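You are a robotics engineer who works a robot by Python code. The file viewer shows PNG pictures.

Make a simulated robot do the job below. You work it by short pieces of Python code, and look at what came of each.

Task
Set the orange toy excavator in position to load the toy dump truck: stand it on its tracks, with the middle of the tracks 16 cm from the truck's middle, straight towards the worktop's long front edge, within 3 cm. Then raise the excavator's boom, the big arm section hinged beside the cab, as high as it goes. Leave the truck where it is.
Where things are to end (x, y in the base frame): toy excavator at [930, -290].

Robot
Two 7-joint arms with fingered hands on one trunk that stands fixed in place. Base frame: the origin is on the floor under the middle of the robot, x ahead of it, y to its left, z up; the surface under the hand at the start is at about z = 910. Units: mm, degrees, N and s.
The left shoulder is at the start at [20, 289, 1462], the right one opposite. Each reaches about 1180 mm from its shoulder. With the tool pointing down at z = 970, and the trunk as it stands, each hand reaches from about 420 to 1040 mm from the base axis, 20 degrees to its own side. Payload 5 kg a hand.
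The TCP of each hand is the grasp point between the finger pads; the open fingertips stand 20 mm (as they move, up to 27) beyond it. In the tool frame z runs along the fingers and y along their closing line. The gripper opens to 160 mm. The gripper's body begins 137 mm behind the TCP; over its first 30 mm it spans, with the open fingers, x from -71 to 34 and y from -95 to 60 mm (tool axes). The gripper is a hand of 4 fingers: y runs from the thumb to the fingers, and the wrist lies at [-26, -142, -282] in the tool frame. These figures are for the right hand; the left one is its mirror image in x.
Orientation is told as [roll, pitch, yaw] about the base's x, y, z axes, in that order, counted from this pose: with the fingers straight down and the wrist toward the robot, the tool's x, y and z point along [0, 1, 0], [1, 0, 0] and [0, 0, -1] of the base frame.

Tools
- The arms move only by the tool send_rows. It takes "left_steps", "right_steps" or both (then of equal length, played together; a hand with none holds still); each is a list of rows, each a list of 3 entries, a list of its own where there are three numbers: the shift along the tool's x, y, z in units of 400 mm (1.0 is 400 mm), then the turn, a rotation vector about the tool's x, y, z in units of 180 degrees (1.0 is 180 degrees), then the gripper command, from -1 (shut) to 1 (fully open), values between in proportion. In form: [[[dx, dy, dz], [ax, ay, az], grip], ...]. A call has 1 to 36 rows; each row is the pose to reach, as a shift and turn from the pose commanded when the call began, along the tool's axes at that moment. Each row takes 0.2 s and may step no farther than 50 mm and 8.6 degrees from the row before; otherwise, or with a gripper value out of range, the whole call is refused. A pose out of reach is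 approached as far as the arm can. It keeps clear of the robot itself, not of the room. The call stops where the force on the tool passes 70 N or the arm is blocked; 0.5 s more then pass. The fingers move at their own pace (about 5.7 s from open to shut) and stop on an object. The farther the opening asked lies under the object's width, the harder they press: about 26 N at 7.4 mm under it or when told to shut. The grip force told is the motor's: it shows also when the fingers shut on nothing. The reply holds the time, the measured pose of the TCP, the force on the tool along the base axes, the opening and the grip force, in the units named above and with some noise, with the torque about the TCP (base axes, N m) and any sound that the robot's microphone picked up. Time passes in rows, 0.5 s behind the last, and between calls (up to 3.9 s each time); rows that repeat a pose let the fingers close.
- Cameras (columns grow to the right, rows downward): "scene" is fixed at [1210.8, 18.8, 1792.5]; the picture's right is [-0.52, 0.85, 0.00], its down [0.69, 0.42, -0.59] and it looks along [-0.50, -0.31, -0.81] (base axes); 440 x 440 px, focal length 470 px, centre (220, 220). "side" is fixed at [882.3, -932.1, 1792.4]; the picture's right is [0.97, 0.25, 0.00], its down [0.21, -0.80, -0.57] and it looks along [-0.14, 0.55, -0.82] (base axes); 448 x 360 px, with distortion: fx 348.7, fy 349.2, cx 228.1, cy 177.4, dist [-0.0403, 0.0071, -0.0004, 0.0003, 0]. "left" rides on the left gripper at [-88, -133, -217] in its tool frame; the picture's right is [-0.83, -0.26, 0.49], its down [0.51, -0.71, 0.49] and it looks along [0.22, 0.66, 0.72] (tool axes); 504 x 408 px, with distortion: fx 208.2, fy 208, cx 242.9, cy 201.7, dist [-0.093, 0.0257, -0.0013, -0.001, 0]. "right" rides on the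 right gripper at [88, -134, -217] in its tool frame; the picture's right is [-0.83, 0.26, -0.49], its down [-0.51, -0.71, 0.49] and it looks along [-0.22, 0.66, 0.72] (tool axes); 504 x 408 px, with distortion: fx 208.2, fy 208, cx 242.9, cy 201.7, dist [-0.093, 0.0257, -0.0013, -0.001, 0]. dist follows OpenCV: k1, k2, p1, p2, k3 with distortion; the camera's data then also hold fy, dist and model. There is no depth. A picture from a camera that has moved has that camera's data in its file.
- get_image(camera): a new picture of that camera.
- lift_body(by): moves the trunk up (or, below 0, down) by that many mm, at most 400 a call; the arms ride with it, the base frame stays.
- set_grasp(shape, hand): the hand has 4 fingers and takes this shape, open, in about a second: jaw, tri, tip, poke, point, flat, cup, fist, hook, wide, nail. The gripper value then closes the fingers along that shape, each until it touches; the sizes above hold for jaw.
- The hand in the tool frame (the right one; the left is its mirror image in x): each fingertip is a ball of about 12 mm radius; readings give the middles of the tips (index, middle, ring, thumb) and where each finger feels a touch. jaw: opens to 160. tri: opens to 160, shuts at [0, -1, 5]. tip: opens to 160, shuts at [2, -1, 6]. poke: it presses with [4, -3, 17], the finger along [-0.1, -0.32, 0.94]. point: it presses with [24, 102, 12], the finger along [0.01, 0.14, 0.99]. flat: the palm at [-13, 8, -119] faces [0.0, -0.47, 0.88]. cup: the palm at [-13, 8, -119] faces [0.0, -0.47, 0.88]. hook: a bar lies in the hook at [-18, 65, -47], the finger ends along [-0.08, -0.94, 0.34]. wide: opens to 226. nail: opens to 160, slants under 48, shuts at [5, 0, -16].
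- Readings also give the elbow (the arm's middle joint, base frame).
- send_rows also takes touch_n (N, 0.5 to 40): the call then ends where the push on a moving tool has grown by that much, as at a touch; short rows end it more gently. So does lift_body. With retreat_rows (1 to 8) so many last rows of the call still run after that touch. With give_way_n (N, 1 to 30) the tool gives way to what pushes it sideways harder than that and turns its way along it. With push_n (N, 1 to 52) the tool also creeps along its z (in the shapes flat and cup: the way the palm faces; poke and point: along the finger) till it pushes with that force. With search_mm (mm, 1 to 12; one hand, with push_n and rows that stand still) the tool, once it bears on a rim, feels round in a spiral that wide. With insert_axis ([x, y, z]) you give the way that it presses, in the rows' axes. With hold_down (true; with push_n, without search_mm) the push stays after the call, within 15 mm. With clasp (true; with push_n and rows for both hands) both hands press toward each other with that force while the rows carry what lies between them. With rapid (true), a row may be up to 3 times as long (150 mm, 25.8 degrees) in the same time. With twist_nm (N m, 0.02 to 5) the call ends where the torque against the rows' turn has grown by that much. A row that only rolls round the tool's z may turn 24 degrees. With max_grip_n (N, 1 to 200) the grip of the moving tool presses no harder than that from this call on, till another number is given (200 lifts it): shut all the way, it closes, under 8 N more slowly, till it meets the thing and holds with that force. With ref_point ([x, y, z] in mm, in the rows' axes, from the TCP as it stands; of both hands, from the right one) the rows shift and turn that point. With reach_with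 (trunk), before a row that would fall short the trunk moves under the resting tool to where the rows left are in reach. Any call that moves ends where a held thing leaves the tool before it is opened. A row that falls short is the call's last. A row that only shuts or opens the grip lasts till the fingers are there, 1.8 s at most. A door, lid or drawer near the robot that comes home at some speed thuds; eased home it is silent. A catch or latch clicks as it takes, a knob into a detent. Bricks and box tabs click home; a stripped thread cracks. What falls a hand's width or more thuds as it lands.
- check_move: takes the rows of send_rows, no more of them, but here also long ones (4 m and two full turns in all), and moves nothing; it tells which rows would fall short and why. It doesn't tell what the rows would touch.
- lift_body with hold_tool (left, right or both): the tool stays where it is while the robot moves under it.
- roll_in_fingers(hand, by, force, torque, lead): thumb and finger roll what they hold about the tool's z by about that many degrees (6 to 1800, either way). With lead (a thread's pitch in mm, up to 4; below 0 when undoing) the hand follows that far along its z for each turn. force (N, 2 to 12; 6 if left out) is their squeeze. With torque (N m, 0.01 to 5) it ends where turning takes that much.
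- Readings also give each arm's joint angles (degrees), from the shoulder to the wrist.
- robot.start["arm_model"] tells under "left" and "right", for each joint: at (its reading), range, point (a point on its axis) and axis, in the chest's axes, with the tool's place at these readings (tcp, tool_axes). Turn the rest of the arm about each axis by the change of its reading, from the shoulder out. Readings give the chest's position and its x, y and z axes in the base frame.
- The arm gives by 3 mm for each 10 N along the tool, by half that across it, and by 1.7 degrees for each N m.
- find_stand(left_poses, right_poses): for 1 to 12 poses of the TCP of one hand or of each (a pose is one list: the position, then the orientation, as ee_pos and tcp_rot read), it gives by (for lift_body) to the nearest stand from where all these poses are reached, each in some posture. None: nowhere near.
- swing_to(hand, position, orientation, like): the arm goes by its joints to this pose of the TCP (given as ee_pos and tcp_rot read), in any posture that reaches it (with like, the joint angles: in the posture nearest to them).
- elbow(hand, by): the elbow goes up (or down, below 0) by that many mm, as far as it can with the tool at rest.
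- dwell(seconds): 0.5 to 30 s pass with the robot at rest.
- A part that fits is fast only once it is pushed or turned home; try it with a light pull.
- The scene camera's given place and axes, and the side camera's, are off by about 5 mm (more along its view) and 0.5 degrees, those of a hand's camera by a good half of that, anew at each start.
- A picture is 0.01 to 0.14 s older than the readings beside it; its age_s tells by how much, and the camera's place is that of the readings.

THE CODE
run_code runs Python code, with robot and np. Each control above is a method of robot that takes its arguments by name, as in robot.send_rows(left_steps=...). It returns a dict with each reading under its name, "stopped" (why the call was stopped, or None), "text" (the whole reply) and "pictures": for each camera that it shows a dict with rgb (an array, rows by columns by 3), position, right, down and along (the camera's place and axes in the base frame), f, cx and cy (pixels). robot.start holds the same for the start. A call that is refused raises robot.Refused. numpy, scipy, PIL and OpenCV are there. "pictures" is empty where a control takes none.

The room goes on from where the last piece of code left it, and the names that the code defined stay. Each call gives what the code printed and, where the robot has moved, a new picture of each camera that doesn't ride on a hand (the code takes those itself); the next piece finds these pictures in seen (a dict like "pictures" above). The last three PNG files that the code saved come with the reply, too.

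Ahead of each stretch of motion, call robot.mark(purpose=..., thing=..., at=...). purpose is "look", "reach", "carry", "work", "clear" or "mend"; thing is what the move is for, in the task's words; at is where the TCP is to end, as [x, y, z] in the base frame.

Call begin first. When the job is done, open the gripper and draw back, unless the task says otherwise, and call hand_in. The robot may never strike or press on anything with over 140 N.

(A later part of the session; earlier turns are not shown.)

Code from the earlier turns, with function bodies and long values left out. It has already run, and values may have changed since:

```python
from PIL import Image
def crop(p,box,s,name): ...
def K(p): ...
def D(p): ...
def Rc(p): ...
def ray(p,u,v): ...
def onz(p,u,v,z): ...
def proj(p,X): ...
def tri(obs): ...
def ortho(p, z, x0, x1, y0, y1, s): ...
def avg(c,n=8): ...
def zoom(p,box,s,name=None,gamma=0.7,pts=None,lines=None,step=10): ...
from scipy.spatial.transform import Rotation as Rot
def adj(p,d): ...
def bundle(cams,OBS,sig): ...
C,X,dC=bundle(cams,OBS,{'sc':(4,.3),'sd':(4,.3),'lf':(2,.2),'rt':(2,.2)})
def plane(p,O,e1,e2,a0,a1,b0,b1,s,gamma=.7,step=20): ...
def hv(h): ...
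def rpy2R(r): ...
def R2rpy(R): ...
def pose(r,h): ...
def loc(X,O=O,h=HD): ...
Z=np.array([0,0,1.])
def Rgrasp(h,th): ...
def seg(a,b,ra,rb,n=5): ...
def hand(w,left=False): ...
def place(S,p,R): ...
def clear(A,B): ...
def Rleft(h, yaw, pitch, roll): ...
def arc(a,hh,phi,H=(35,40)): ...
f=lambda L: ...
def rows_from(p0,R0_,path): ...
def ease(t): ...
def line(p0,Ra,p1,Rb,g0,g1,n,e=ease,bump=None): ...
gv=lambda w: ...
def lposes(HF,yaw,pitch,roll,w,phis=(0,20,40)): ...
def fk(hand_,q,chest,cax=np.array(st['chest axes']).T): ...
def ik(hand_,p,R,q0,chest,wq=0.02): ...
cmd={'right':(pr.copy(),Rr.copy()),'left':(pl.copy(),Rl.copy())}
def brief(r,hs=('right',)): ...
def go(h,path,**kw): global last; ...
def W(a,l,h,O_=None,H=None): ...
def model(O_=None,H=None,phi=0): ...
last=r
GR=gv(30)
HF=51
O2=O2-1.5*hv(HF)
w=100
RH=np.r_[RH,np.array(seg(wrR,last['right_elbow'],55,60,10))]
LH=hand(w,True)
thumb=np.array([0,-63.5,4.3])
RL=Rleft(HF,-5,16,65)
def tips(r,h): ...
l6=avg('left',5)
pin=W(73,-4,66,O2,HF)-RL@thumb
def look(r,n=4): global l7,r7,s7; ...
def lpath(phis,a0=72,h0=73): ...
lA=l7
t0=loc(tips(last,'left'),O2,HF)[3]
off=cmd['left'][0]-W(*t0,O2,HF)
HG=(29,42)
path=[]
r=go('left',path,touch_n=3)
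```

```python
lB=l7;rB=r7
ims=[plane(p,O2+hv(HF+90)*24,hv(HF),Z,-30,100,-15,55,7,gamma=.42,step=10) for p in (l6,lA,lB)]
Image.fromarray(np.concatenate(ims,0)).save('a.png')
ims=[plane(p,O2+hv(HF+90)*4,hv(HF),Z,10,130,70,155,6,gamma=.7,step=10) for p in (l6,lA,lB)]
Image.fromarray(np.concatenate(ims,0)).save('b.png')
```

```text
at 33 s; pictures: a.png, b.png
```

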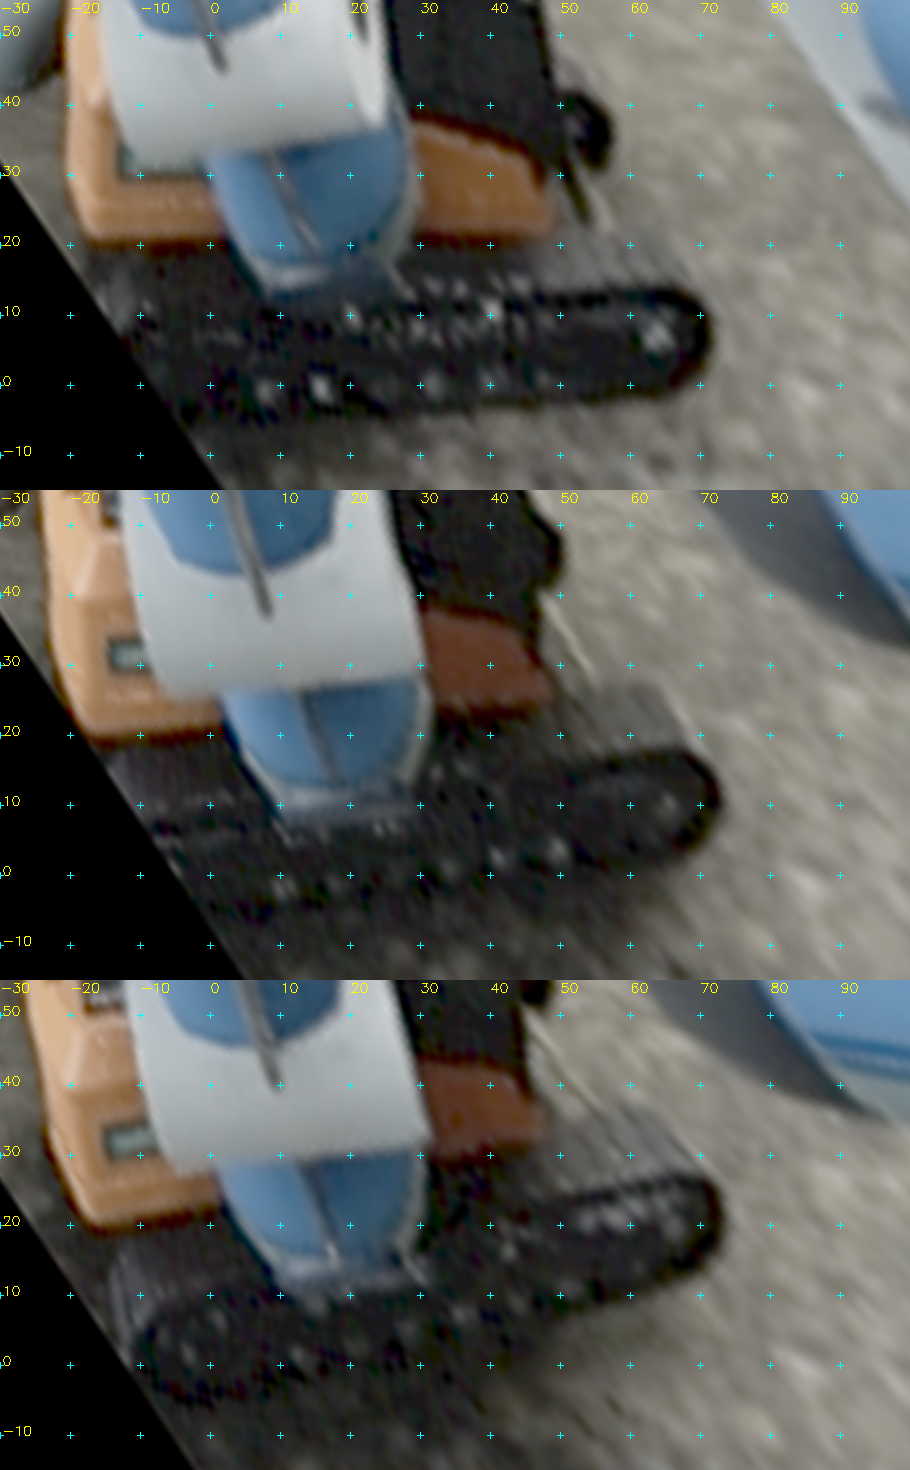

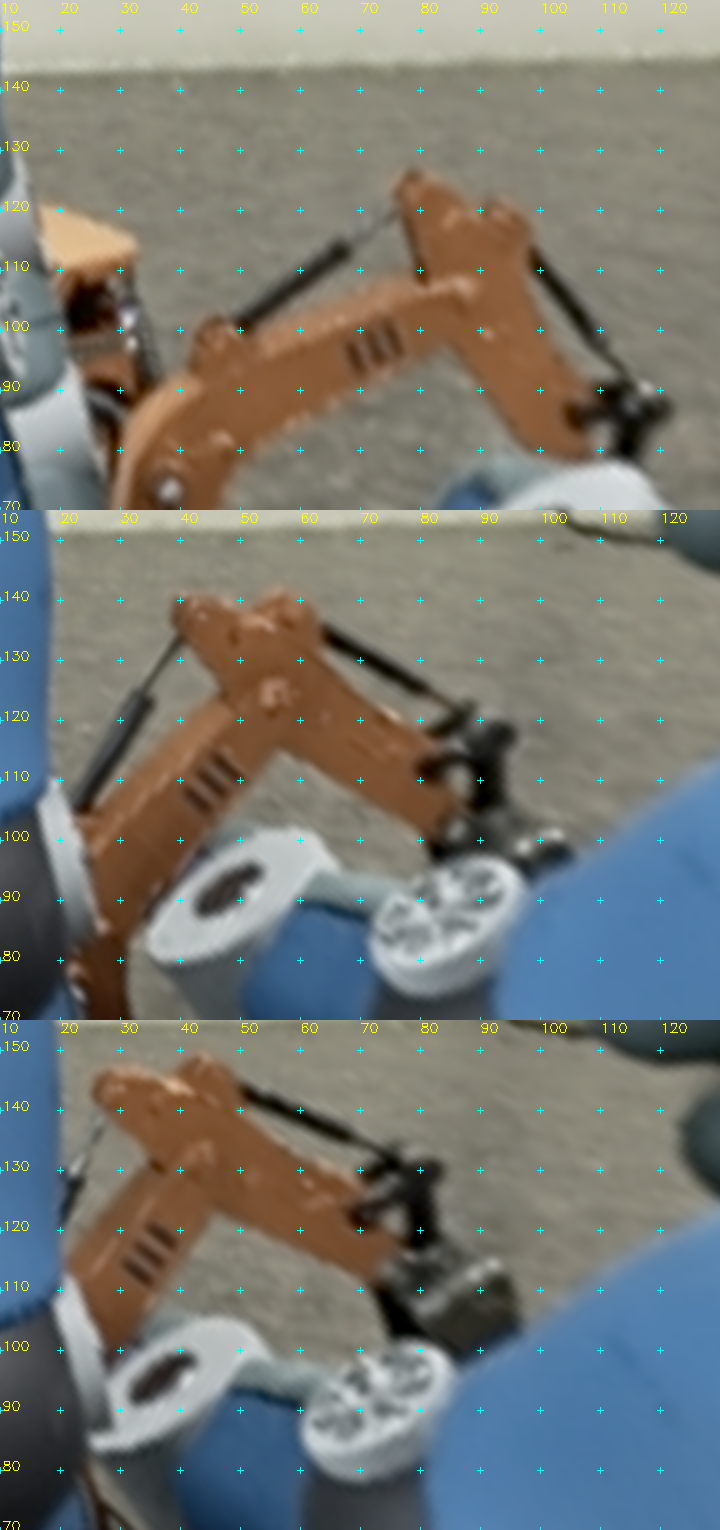

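```python
t0=loc(tips(last,'left'),O2,HF)[3]
off=pose(last,'left')[0]-W(*t0,O2,HF)
pe=W(59,1,79,O2,HF)+off
robot.mark(purpose='clear',thing="excavator's boom",at=[float(x) for x in pe])
r=go('left',line(*cmd['left'],pe,cmd['left'][1],0,gv(w),7));brief(r,('right',))
print(loc(tips(r,'left'),O2,HF));look(r)
lC=l7
ims=[plane(lC,O2+hv(HF+90)*4,hv(HF),Z,-30,120,60,155,6,gamma=.7,step=10),plane(lC,O2+hv(HF+90)*24,hv(HF),Z,-30,120,-15,55,6,gamma=.42,step=10)]
Image.fromarray(np.concatenate(ims,0)).save('a.png')
```

```text
t 35.1 stopped None
left {'ee_pos': [985.8, -231.3, 1017.1], 'tcp_rot': [-72.5, -24.1, 38.4], 'contact_force': [0.3, 0.6, -1.1], 'torque': [-0.03, -0.03, 0.0], 'grip_width': 101.4, 'grasp_force': 0.1, 'shape': 'jaw', 'fingertips': [[-10.6, 61.8, 7.3], [18.6, 62.5, 5.3], [47.6, 63.2, 0.6], [0.4, -65.0, 5.5]], 'joint angles': [86.3, -7.7, 61.2, 53.2, -8.3, 53.1, 3.9], 'elbow': [456.2, 196.3, 1184.8]}
{"left joints allow a turn about the tool's z of": [70.0, -110.0], 'trunk travel left (down, up)': [-232.0, 458.0], 'chest position': [12.5, -3.0, 1229.7]}
t 35.1 stopped None
right {'ee_pos': [912.8, -306.5, 955.2], 'tcp_rot': [19.9, 0.0, -39.5], 'contact_force': [0.0, -0.2, -0.5], 'torque': [-0.03, 0.01, 0.0], 'grip_width': 40.0, 'grasp_force': 14.7, 'shape': 'jaw', 'fingertips': [[10.1, 30.9, 6.1], [-18.9, 31.7, 5.0], [-47.7, 27.4, -0.8], [1.2, -33.4, 3.1]], 'touch': [[10.5, 21.0, 6.2], [-17.2, 20.6, 5.0], None, [1.3, -21.6, 3.7]], 'joint angles': [127.4, -7.4, -11.6, 82.2, 11.6, -5.8, 38.7], 'elbow': [394.4, -237.2, 1474.1]}
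{"left joints allow a turn about the tool's z of": [70.0, -110.0], 'trunk travel left (down, up)': [-232.0, 458.0], 'chest position': [12.5, -3.0, 1229.7]}
[[164.7 -30.6 137.6]
 [178.5 -22.7 113. ]
 [192.5 -12.3  89.3]
 [ 56.8  -1.3  76.7]]
at 35 s; pictures: scene, side, b.png, c.png, a.png
```

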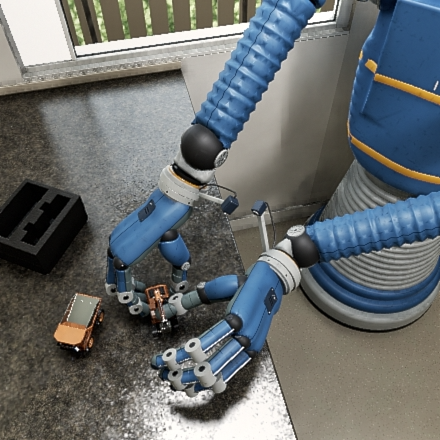

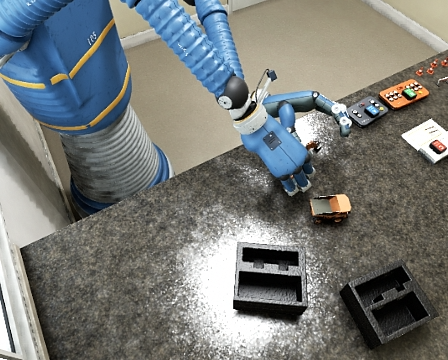

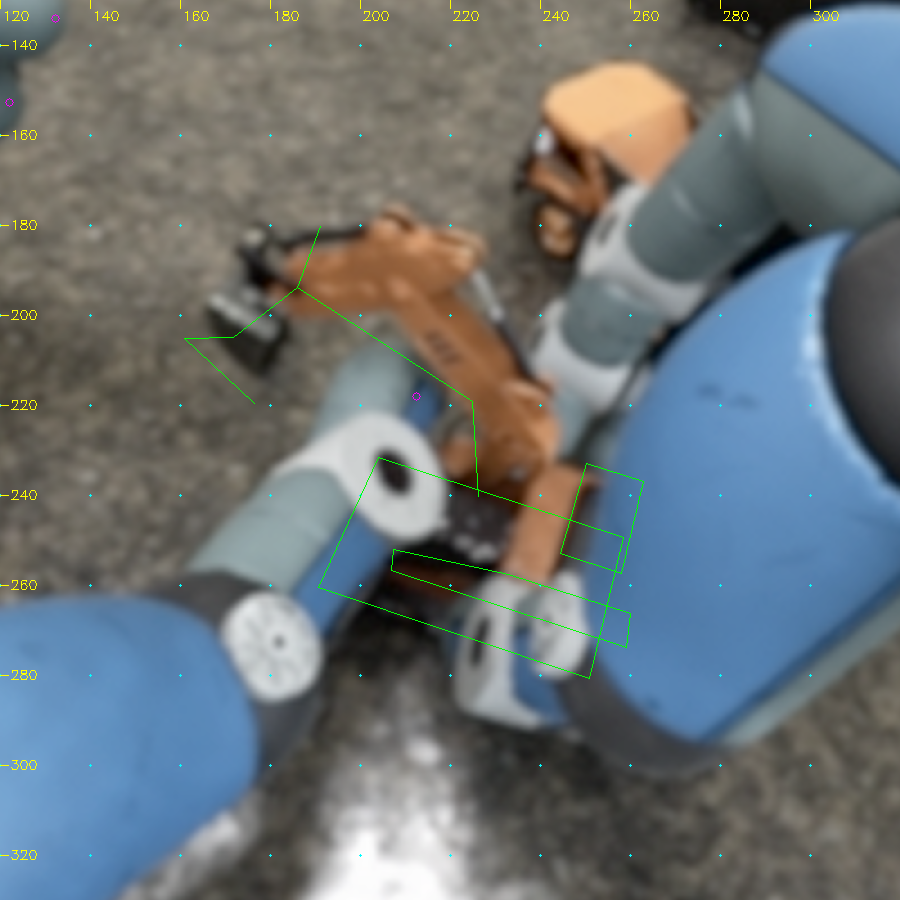

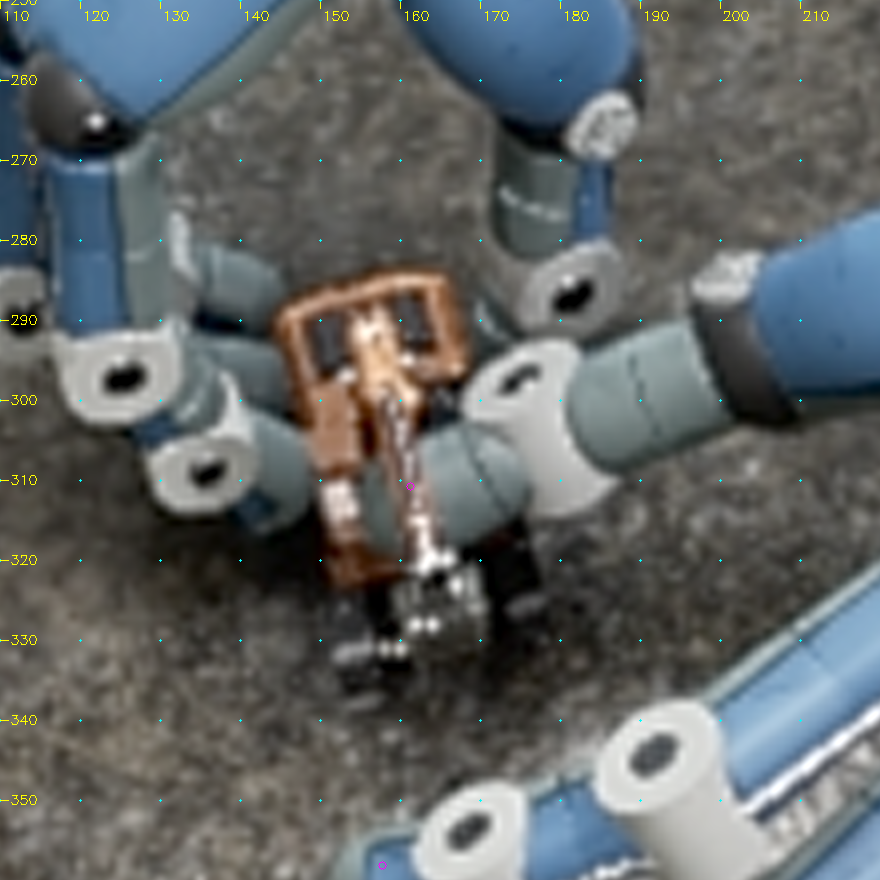

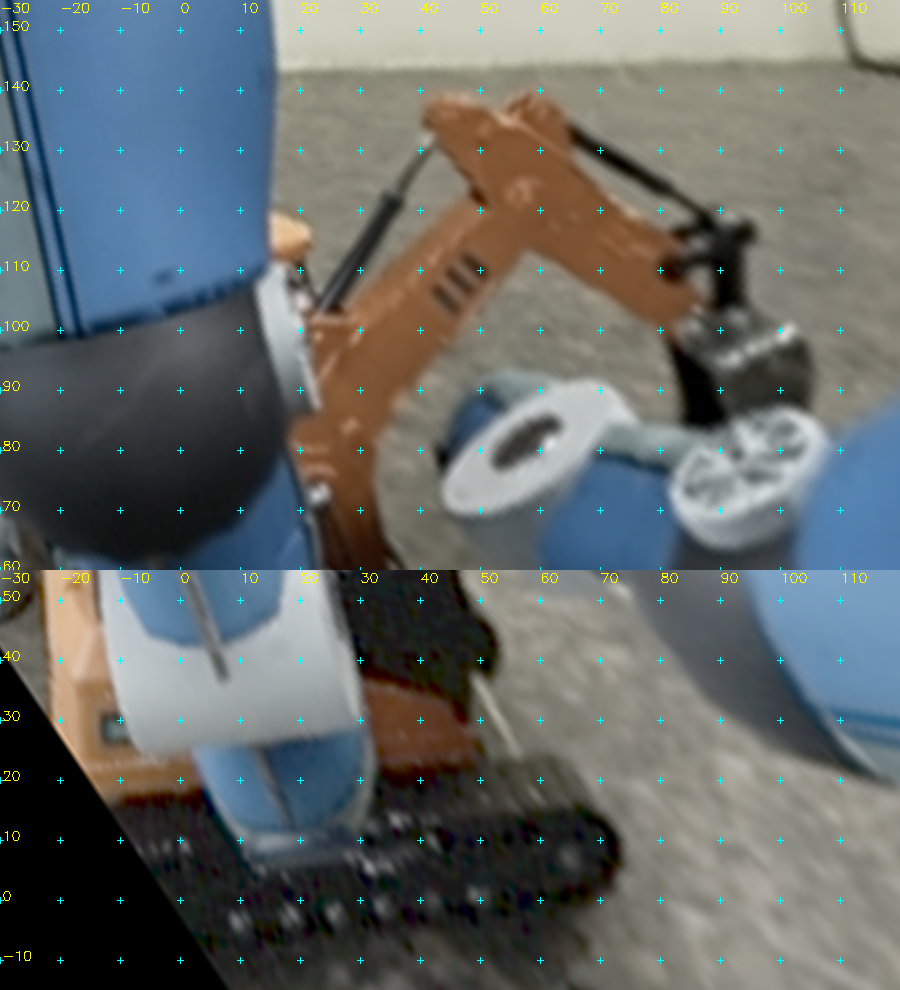

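```python
def go2(pL,pR,**kw):
    global last
    last=robot.send_rows(left_steps=rows_from(*cmd['left'],pL),right_steps=rows_from(*cmd['right'],pR),**kw)
    for h,path in (('left',pL),('right',pR)):
        cmd[h]=pose(last,h) if last['stopped'] else (path[-1][0].copy(),path[-1][1].copy())
    brief(last,('left','right'));return last
p0,RL0=cmd['left'];n=12
B=[p0,p0-90*RL0[:,2]+4*hv(HF),p0-150*RL0[:,2]+30*hv(HF)+25*Z]
pL=[]
for i in range(1,n+1):
    t=ease(i/n);pL.append(((1-t)**2*B[0]+2*t*(1-t)*B[1]+t*t*B[2],RL0,gv(w)))
p0,RR0=cmd['right'];piv=W(-5,0,0,O2,HF);pR=[]
for i in range(1,n+1):
    s=ease(np.clip((i-4)/4,0,1));Q=Rot.from_rotvec(hv(HF+90)*np.radians(2.8*s)).as_matrix()
    pR.append((piv+Q@(p0-piv),Q@RR0,GR if i<=9 else gv(76)))
print(loc(pR[-1][0],O2,HF)-loc(p0,O2,HF),R2rpy(pR[-1][1]))
robot.mark(purpose='clear',thing='toy excavator',at=[float(x) for x in pL[-1][0]])
r=go2(pL,pR)
if r['right_grip_width']<68 and not r['stopped']:
    r=go('right',[(*cmd['right'],gv(76))])
look(r)
```

```text
[ 2.1  0.  -0.9] [ 17.2  -0.1 -39.4]
t 38.2 stopped None
left {'ee_pos': [900.8, -106.4, 1082.3], 'tcp_rot': [-72.4, -24.1, 38.4], 'contact_force': [0.9, 0.9, 0.4], 'torque': [-0.03, -0.03, -0.02], 'grip_width': 100.9, 'grasp_force': 0.0, 'shape': 'jaw', 'fingertips': [[-10.6, 61.8, 7.3], [18.6, 62.5, 5.3], [47.6, 63.2, 0.6], [0.1, -64.1, 4.4]], 'joint angles': [97.4, 12.9, 60.7, 90.4, -7.4, 66.8, 1.6], 'elbow': [460.0, 359.8, 1271.8]}
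right {'ee_pos': [913.6, -304.1, 955.0], 'tcp_rot': [17.4, 0.1, -39.3], 'contact_force': [0.1, 0.0, 0.9], 'torque': [0.0, 0.01, 0.01], 'grip_width': 72.5, 'grasp_force': 0.1, 'shape': 'jaw', 'fingertips': [[10.6, 50.1, 6.1], [-18.6, 50.0, 6.3], [-48.2, 51.1, 0.7], [-0.3, -52.0, 5.7]], 'joint angles': [126.4, -9.5, -13.4, 80.2, 11.8, -8.7, 39.4], 'elbow': [397.3, -226.9, 1467.3]}
{"left joints allow a turn about the tool's z of": [270.0, -360.0], "right joints allow a turn about the tool's z of": [70.0, -110.0], 'trunk travel left (down, up)': [-232.0, 458.0], 'chest position': [11.2, -0.7, 1232.0]}
at 38 s; pictures: scene, side, a.png, b.png, c.png
```

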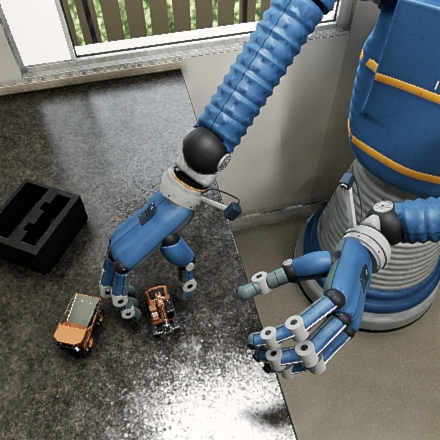

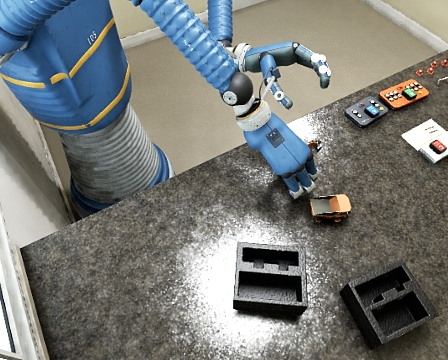

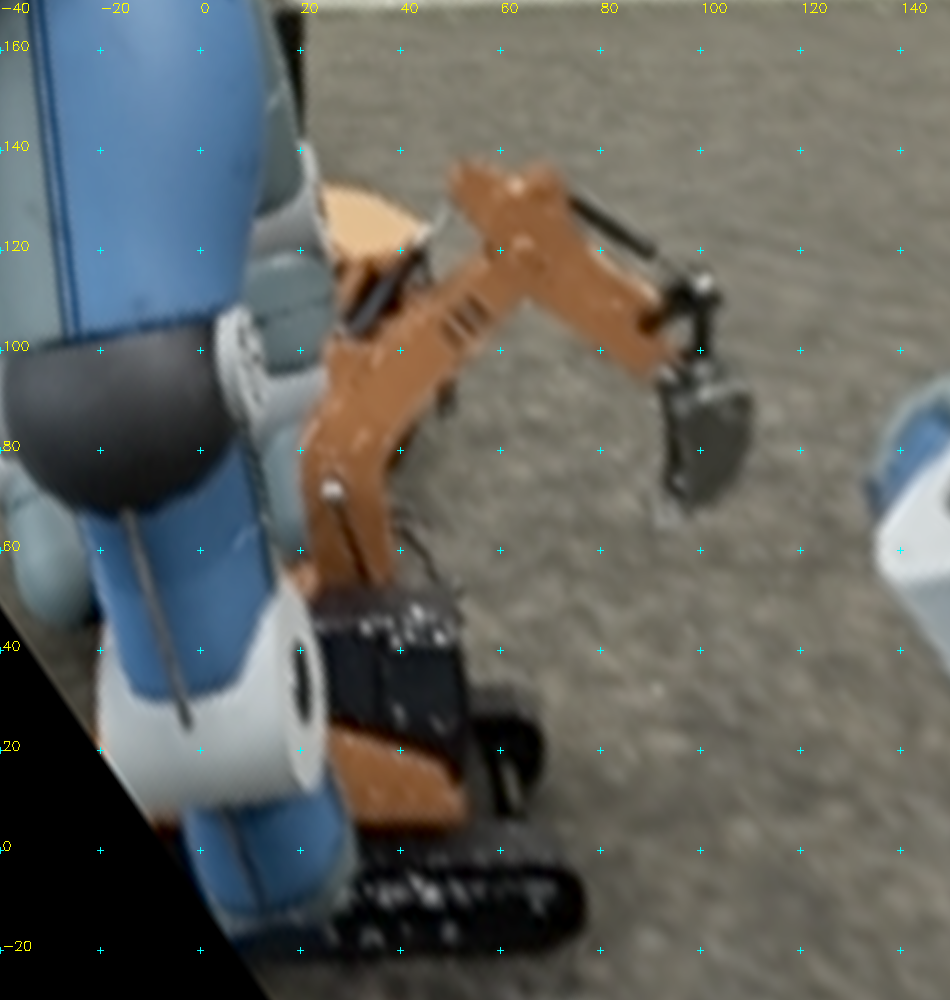

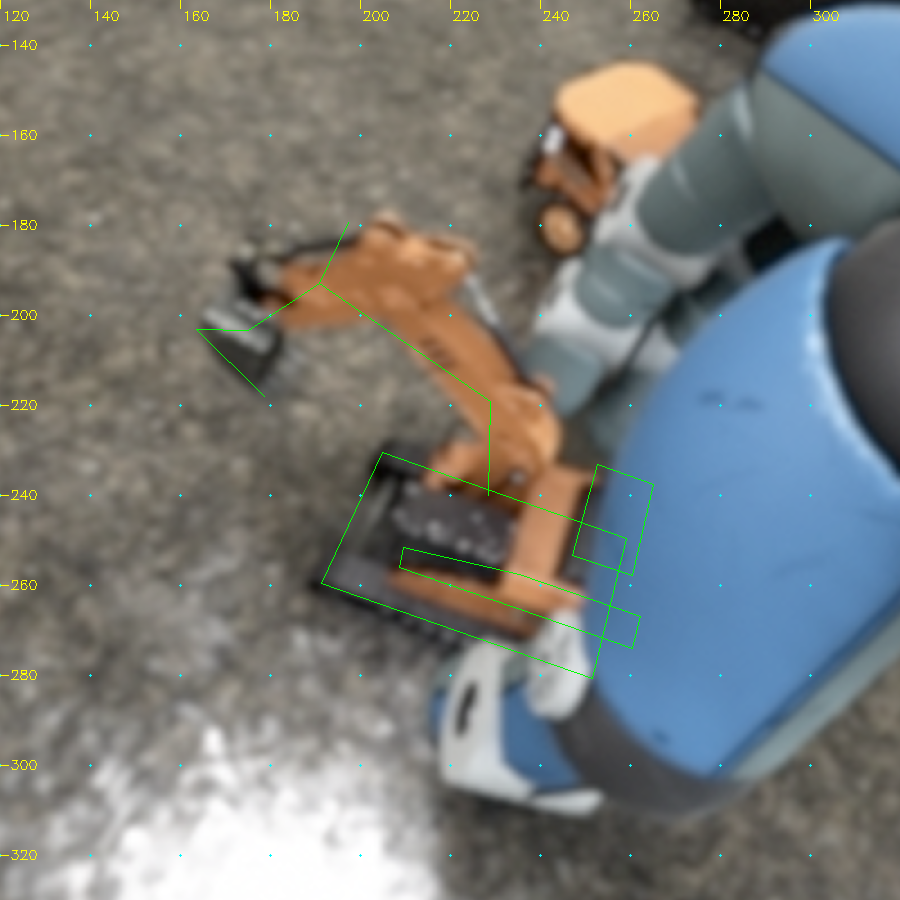

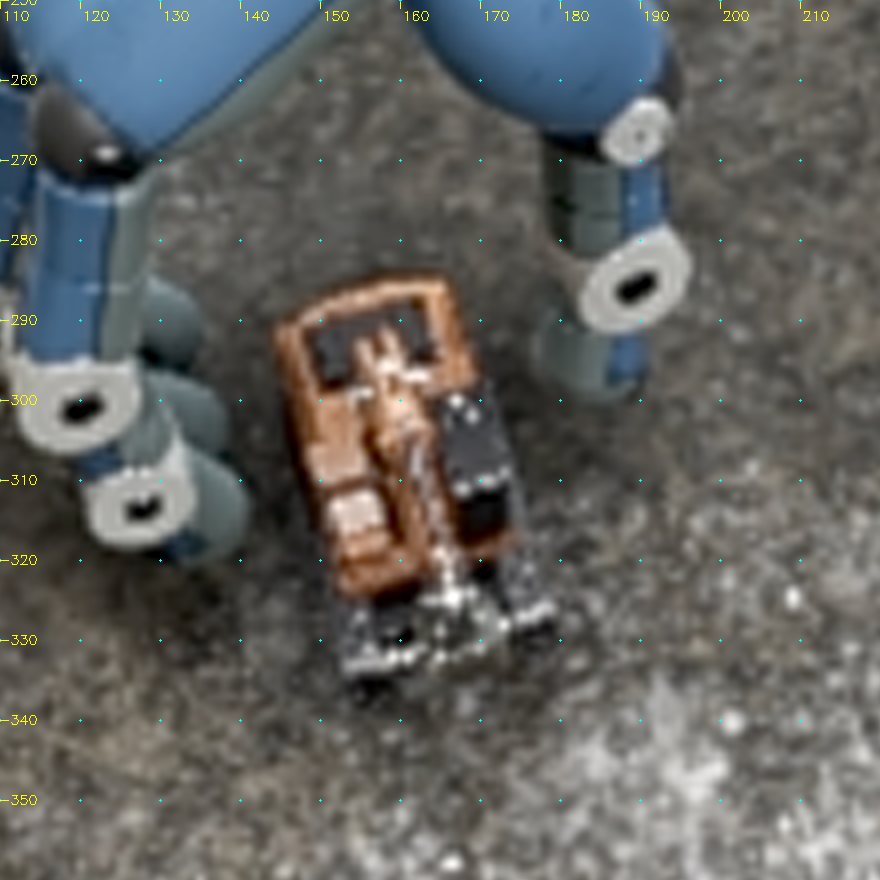

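```python
lD=l7
p0,RR0=cmd['right'];pe=p0-hv(HF)*110+Z*150
path=line(p0,RR0,pe,RR0,0,gv(76),11)
path=[(p,R,gv(76) if i<4 else gv(110)) for i,(p,R,g) in enumerate(path)]
print(robot.check_move(right_steps=rows_from(p0,RR0,path))['text'].split('\n')[0])
robot.mark(purpose='clear',thing='toy excavator',at=[float(x) for x in pe])
r=go('right',path)
lE=avg('left',6);sE=avg('scene',6);dE=avg('side',6)
sEa=adj(sE,dC['sc']);dEa=adj(dE,dC['sd'])
ims=[plane(p,O2+hv(HF+90)*4,hv(HF),Z,-30,130,-25,150,4,step=20) for p in (l6,lD,lE)]
Image.fromarray(np.concatenate(ims,1)).save('a.png')
zoom(sEa,(40,260,200,370),7,'b.png',lines=model(O2,HF)[:2],pts=[X[k] for k in X if k.startswith(('truck','hub'))])
zoom(dEa,(265,125,365,235),9,'c.png',lines=model(O2,HF)[:2],pts=[X[k] for k in X if k.startswith('truck')])
m=W(30,0,0,O2,HF);tk=np.array([1032,-403,912]);print(m,(m-tk)@hv(135),(m-tk)@hv(45))
```

```text
every row is in reach
t 40.8 stopped None
right {'ee_pos': [845.4, -390.8, 1104.0], 'tcp_rot': [17.2, -0.2, -39.3], 'contact_force': [0.8, -0.6, -0.2], 'torque': [0.04, 0.02, -0.01], 'grip_width': 109.3, 'grasp_force': 0.1, 'shape': 'jaw', 'fingertips': [[11.0, 67.4, 7.1], [-19.4, 66.9, 6.2], [-47.3, 67.8, 1.3], [-0.3, -69.3, 4.9]], 'joint angles': [144.6, -1.4, -13.6, 90.3, 7.6, -14.9, 31.5], 'elbow': [306.6, -288.4, 1577.6]}
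{"right joints allow a turn about the tool's z of": [90.0, -120.0], 'trunk travel left (down, up)': [-232.0, 458.0], 'chest position': [10.8, -1.2, 1231.0]}
[ 925.2 -291.6  912. ] 154.24457723803388 3.266569946920967
at 41 s; pictures: scene, side, a.png, b.png, c.png
```

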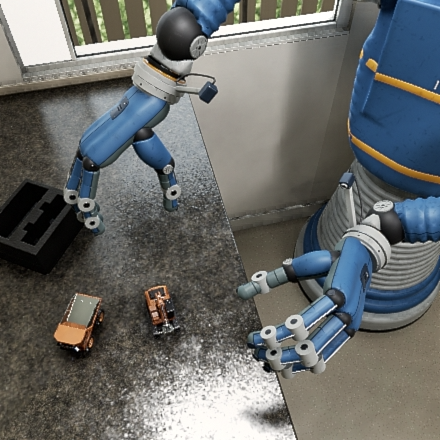

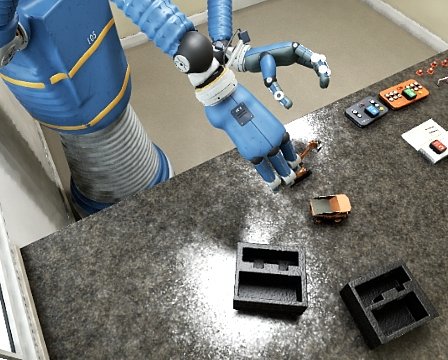

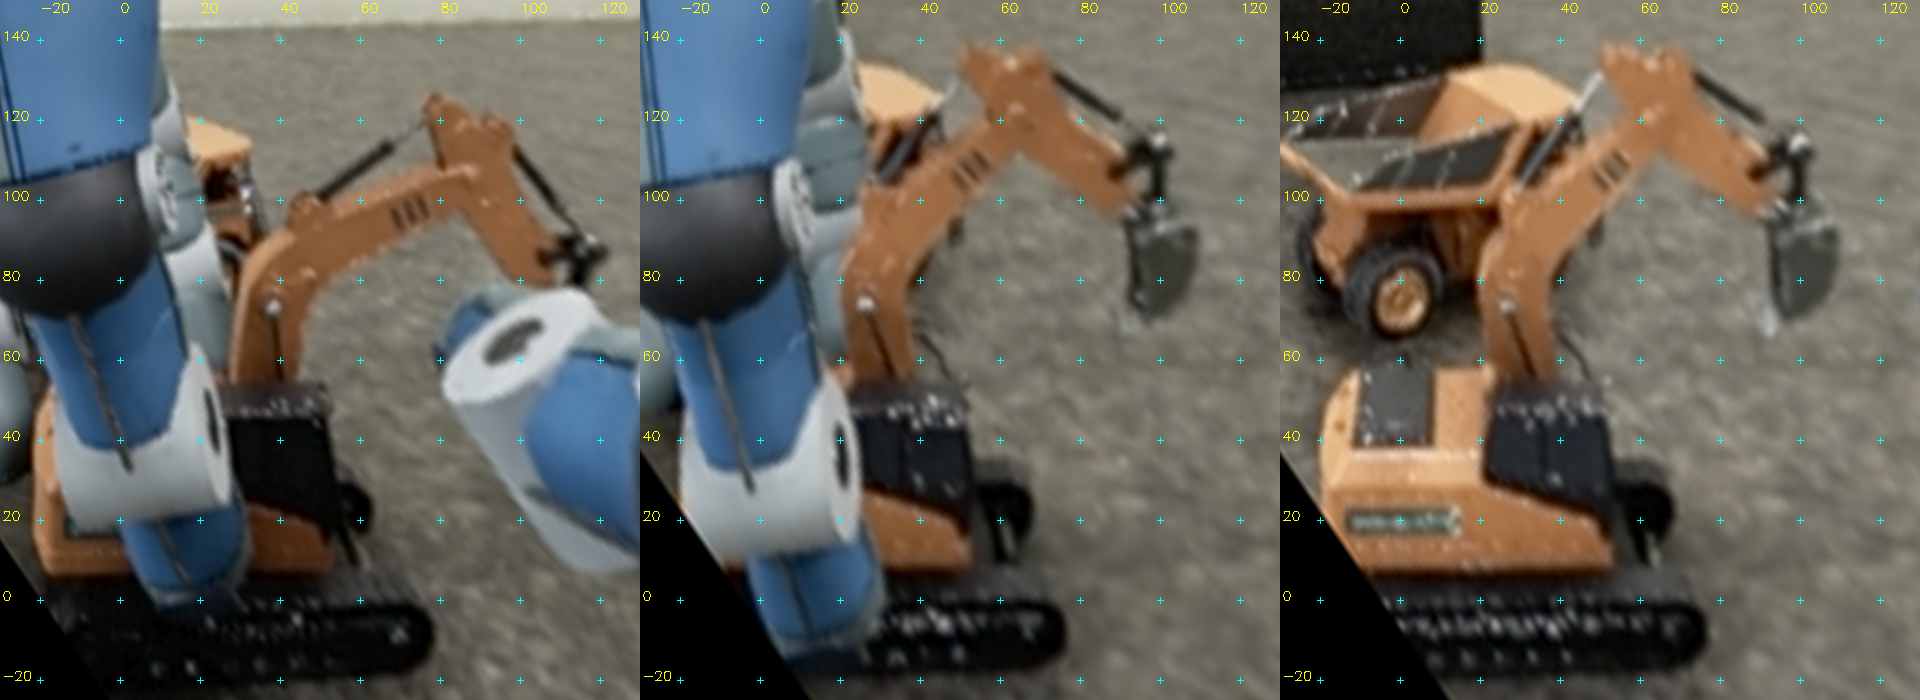

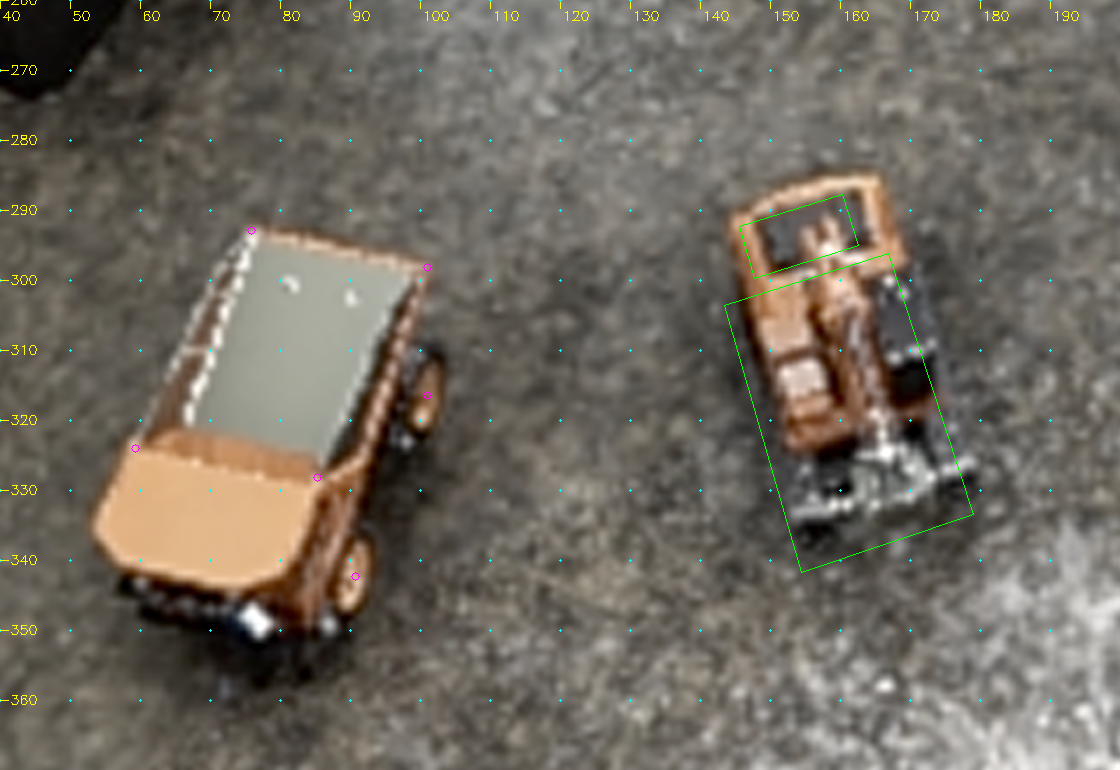

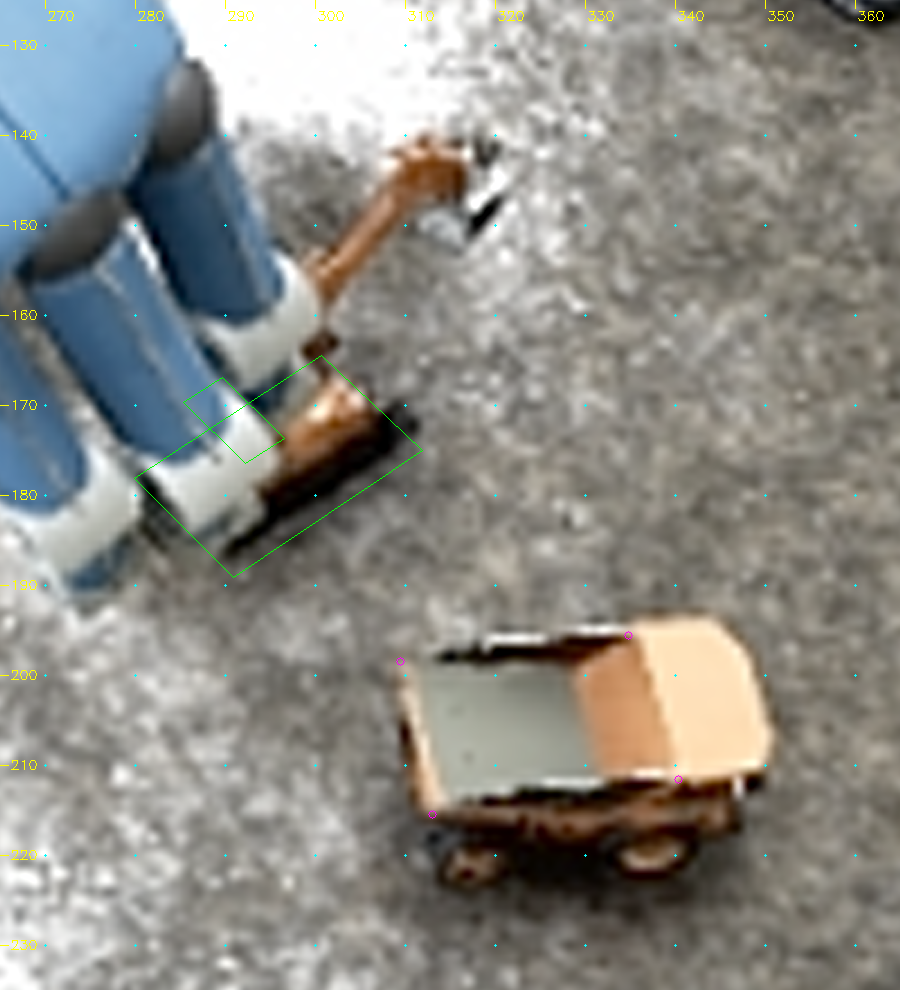

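Request:
hand_in()

```text
Handed in.
```

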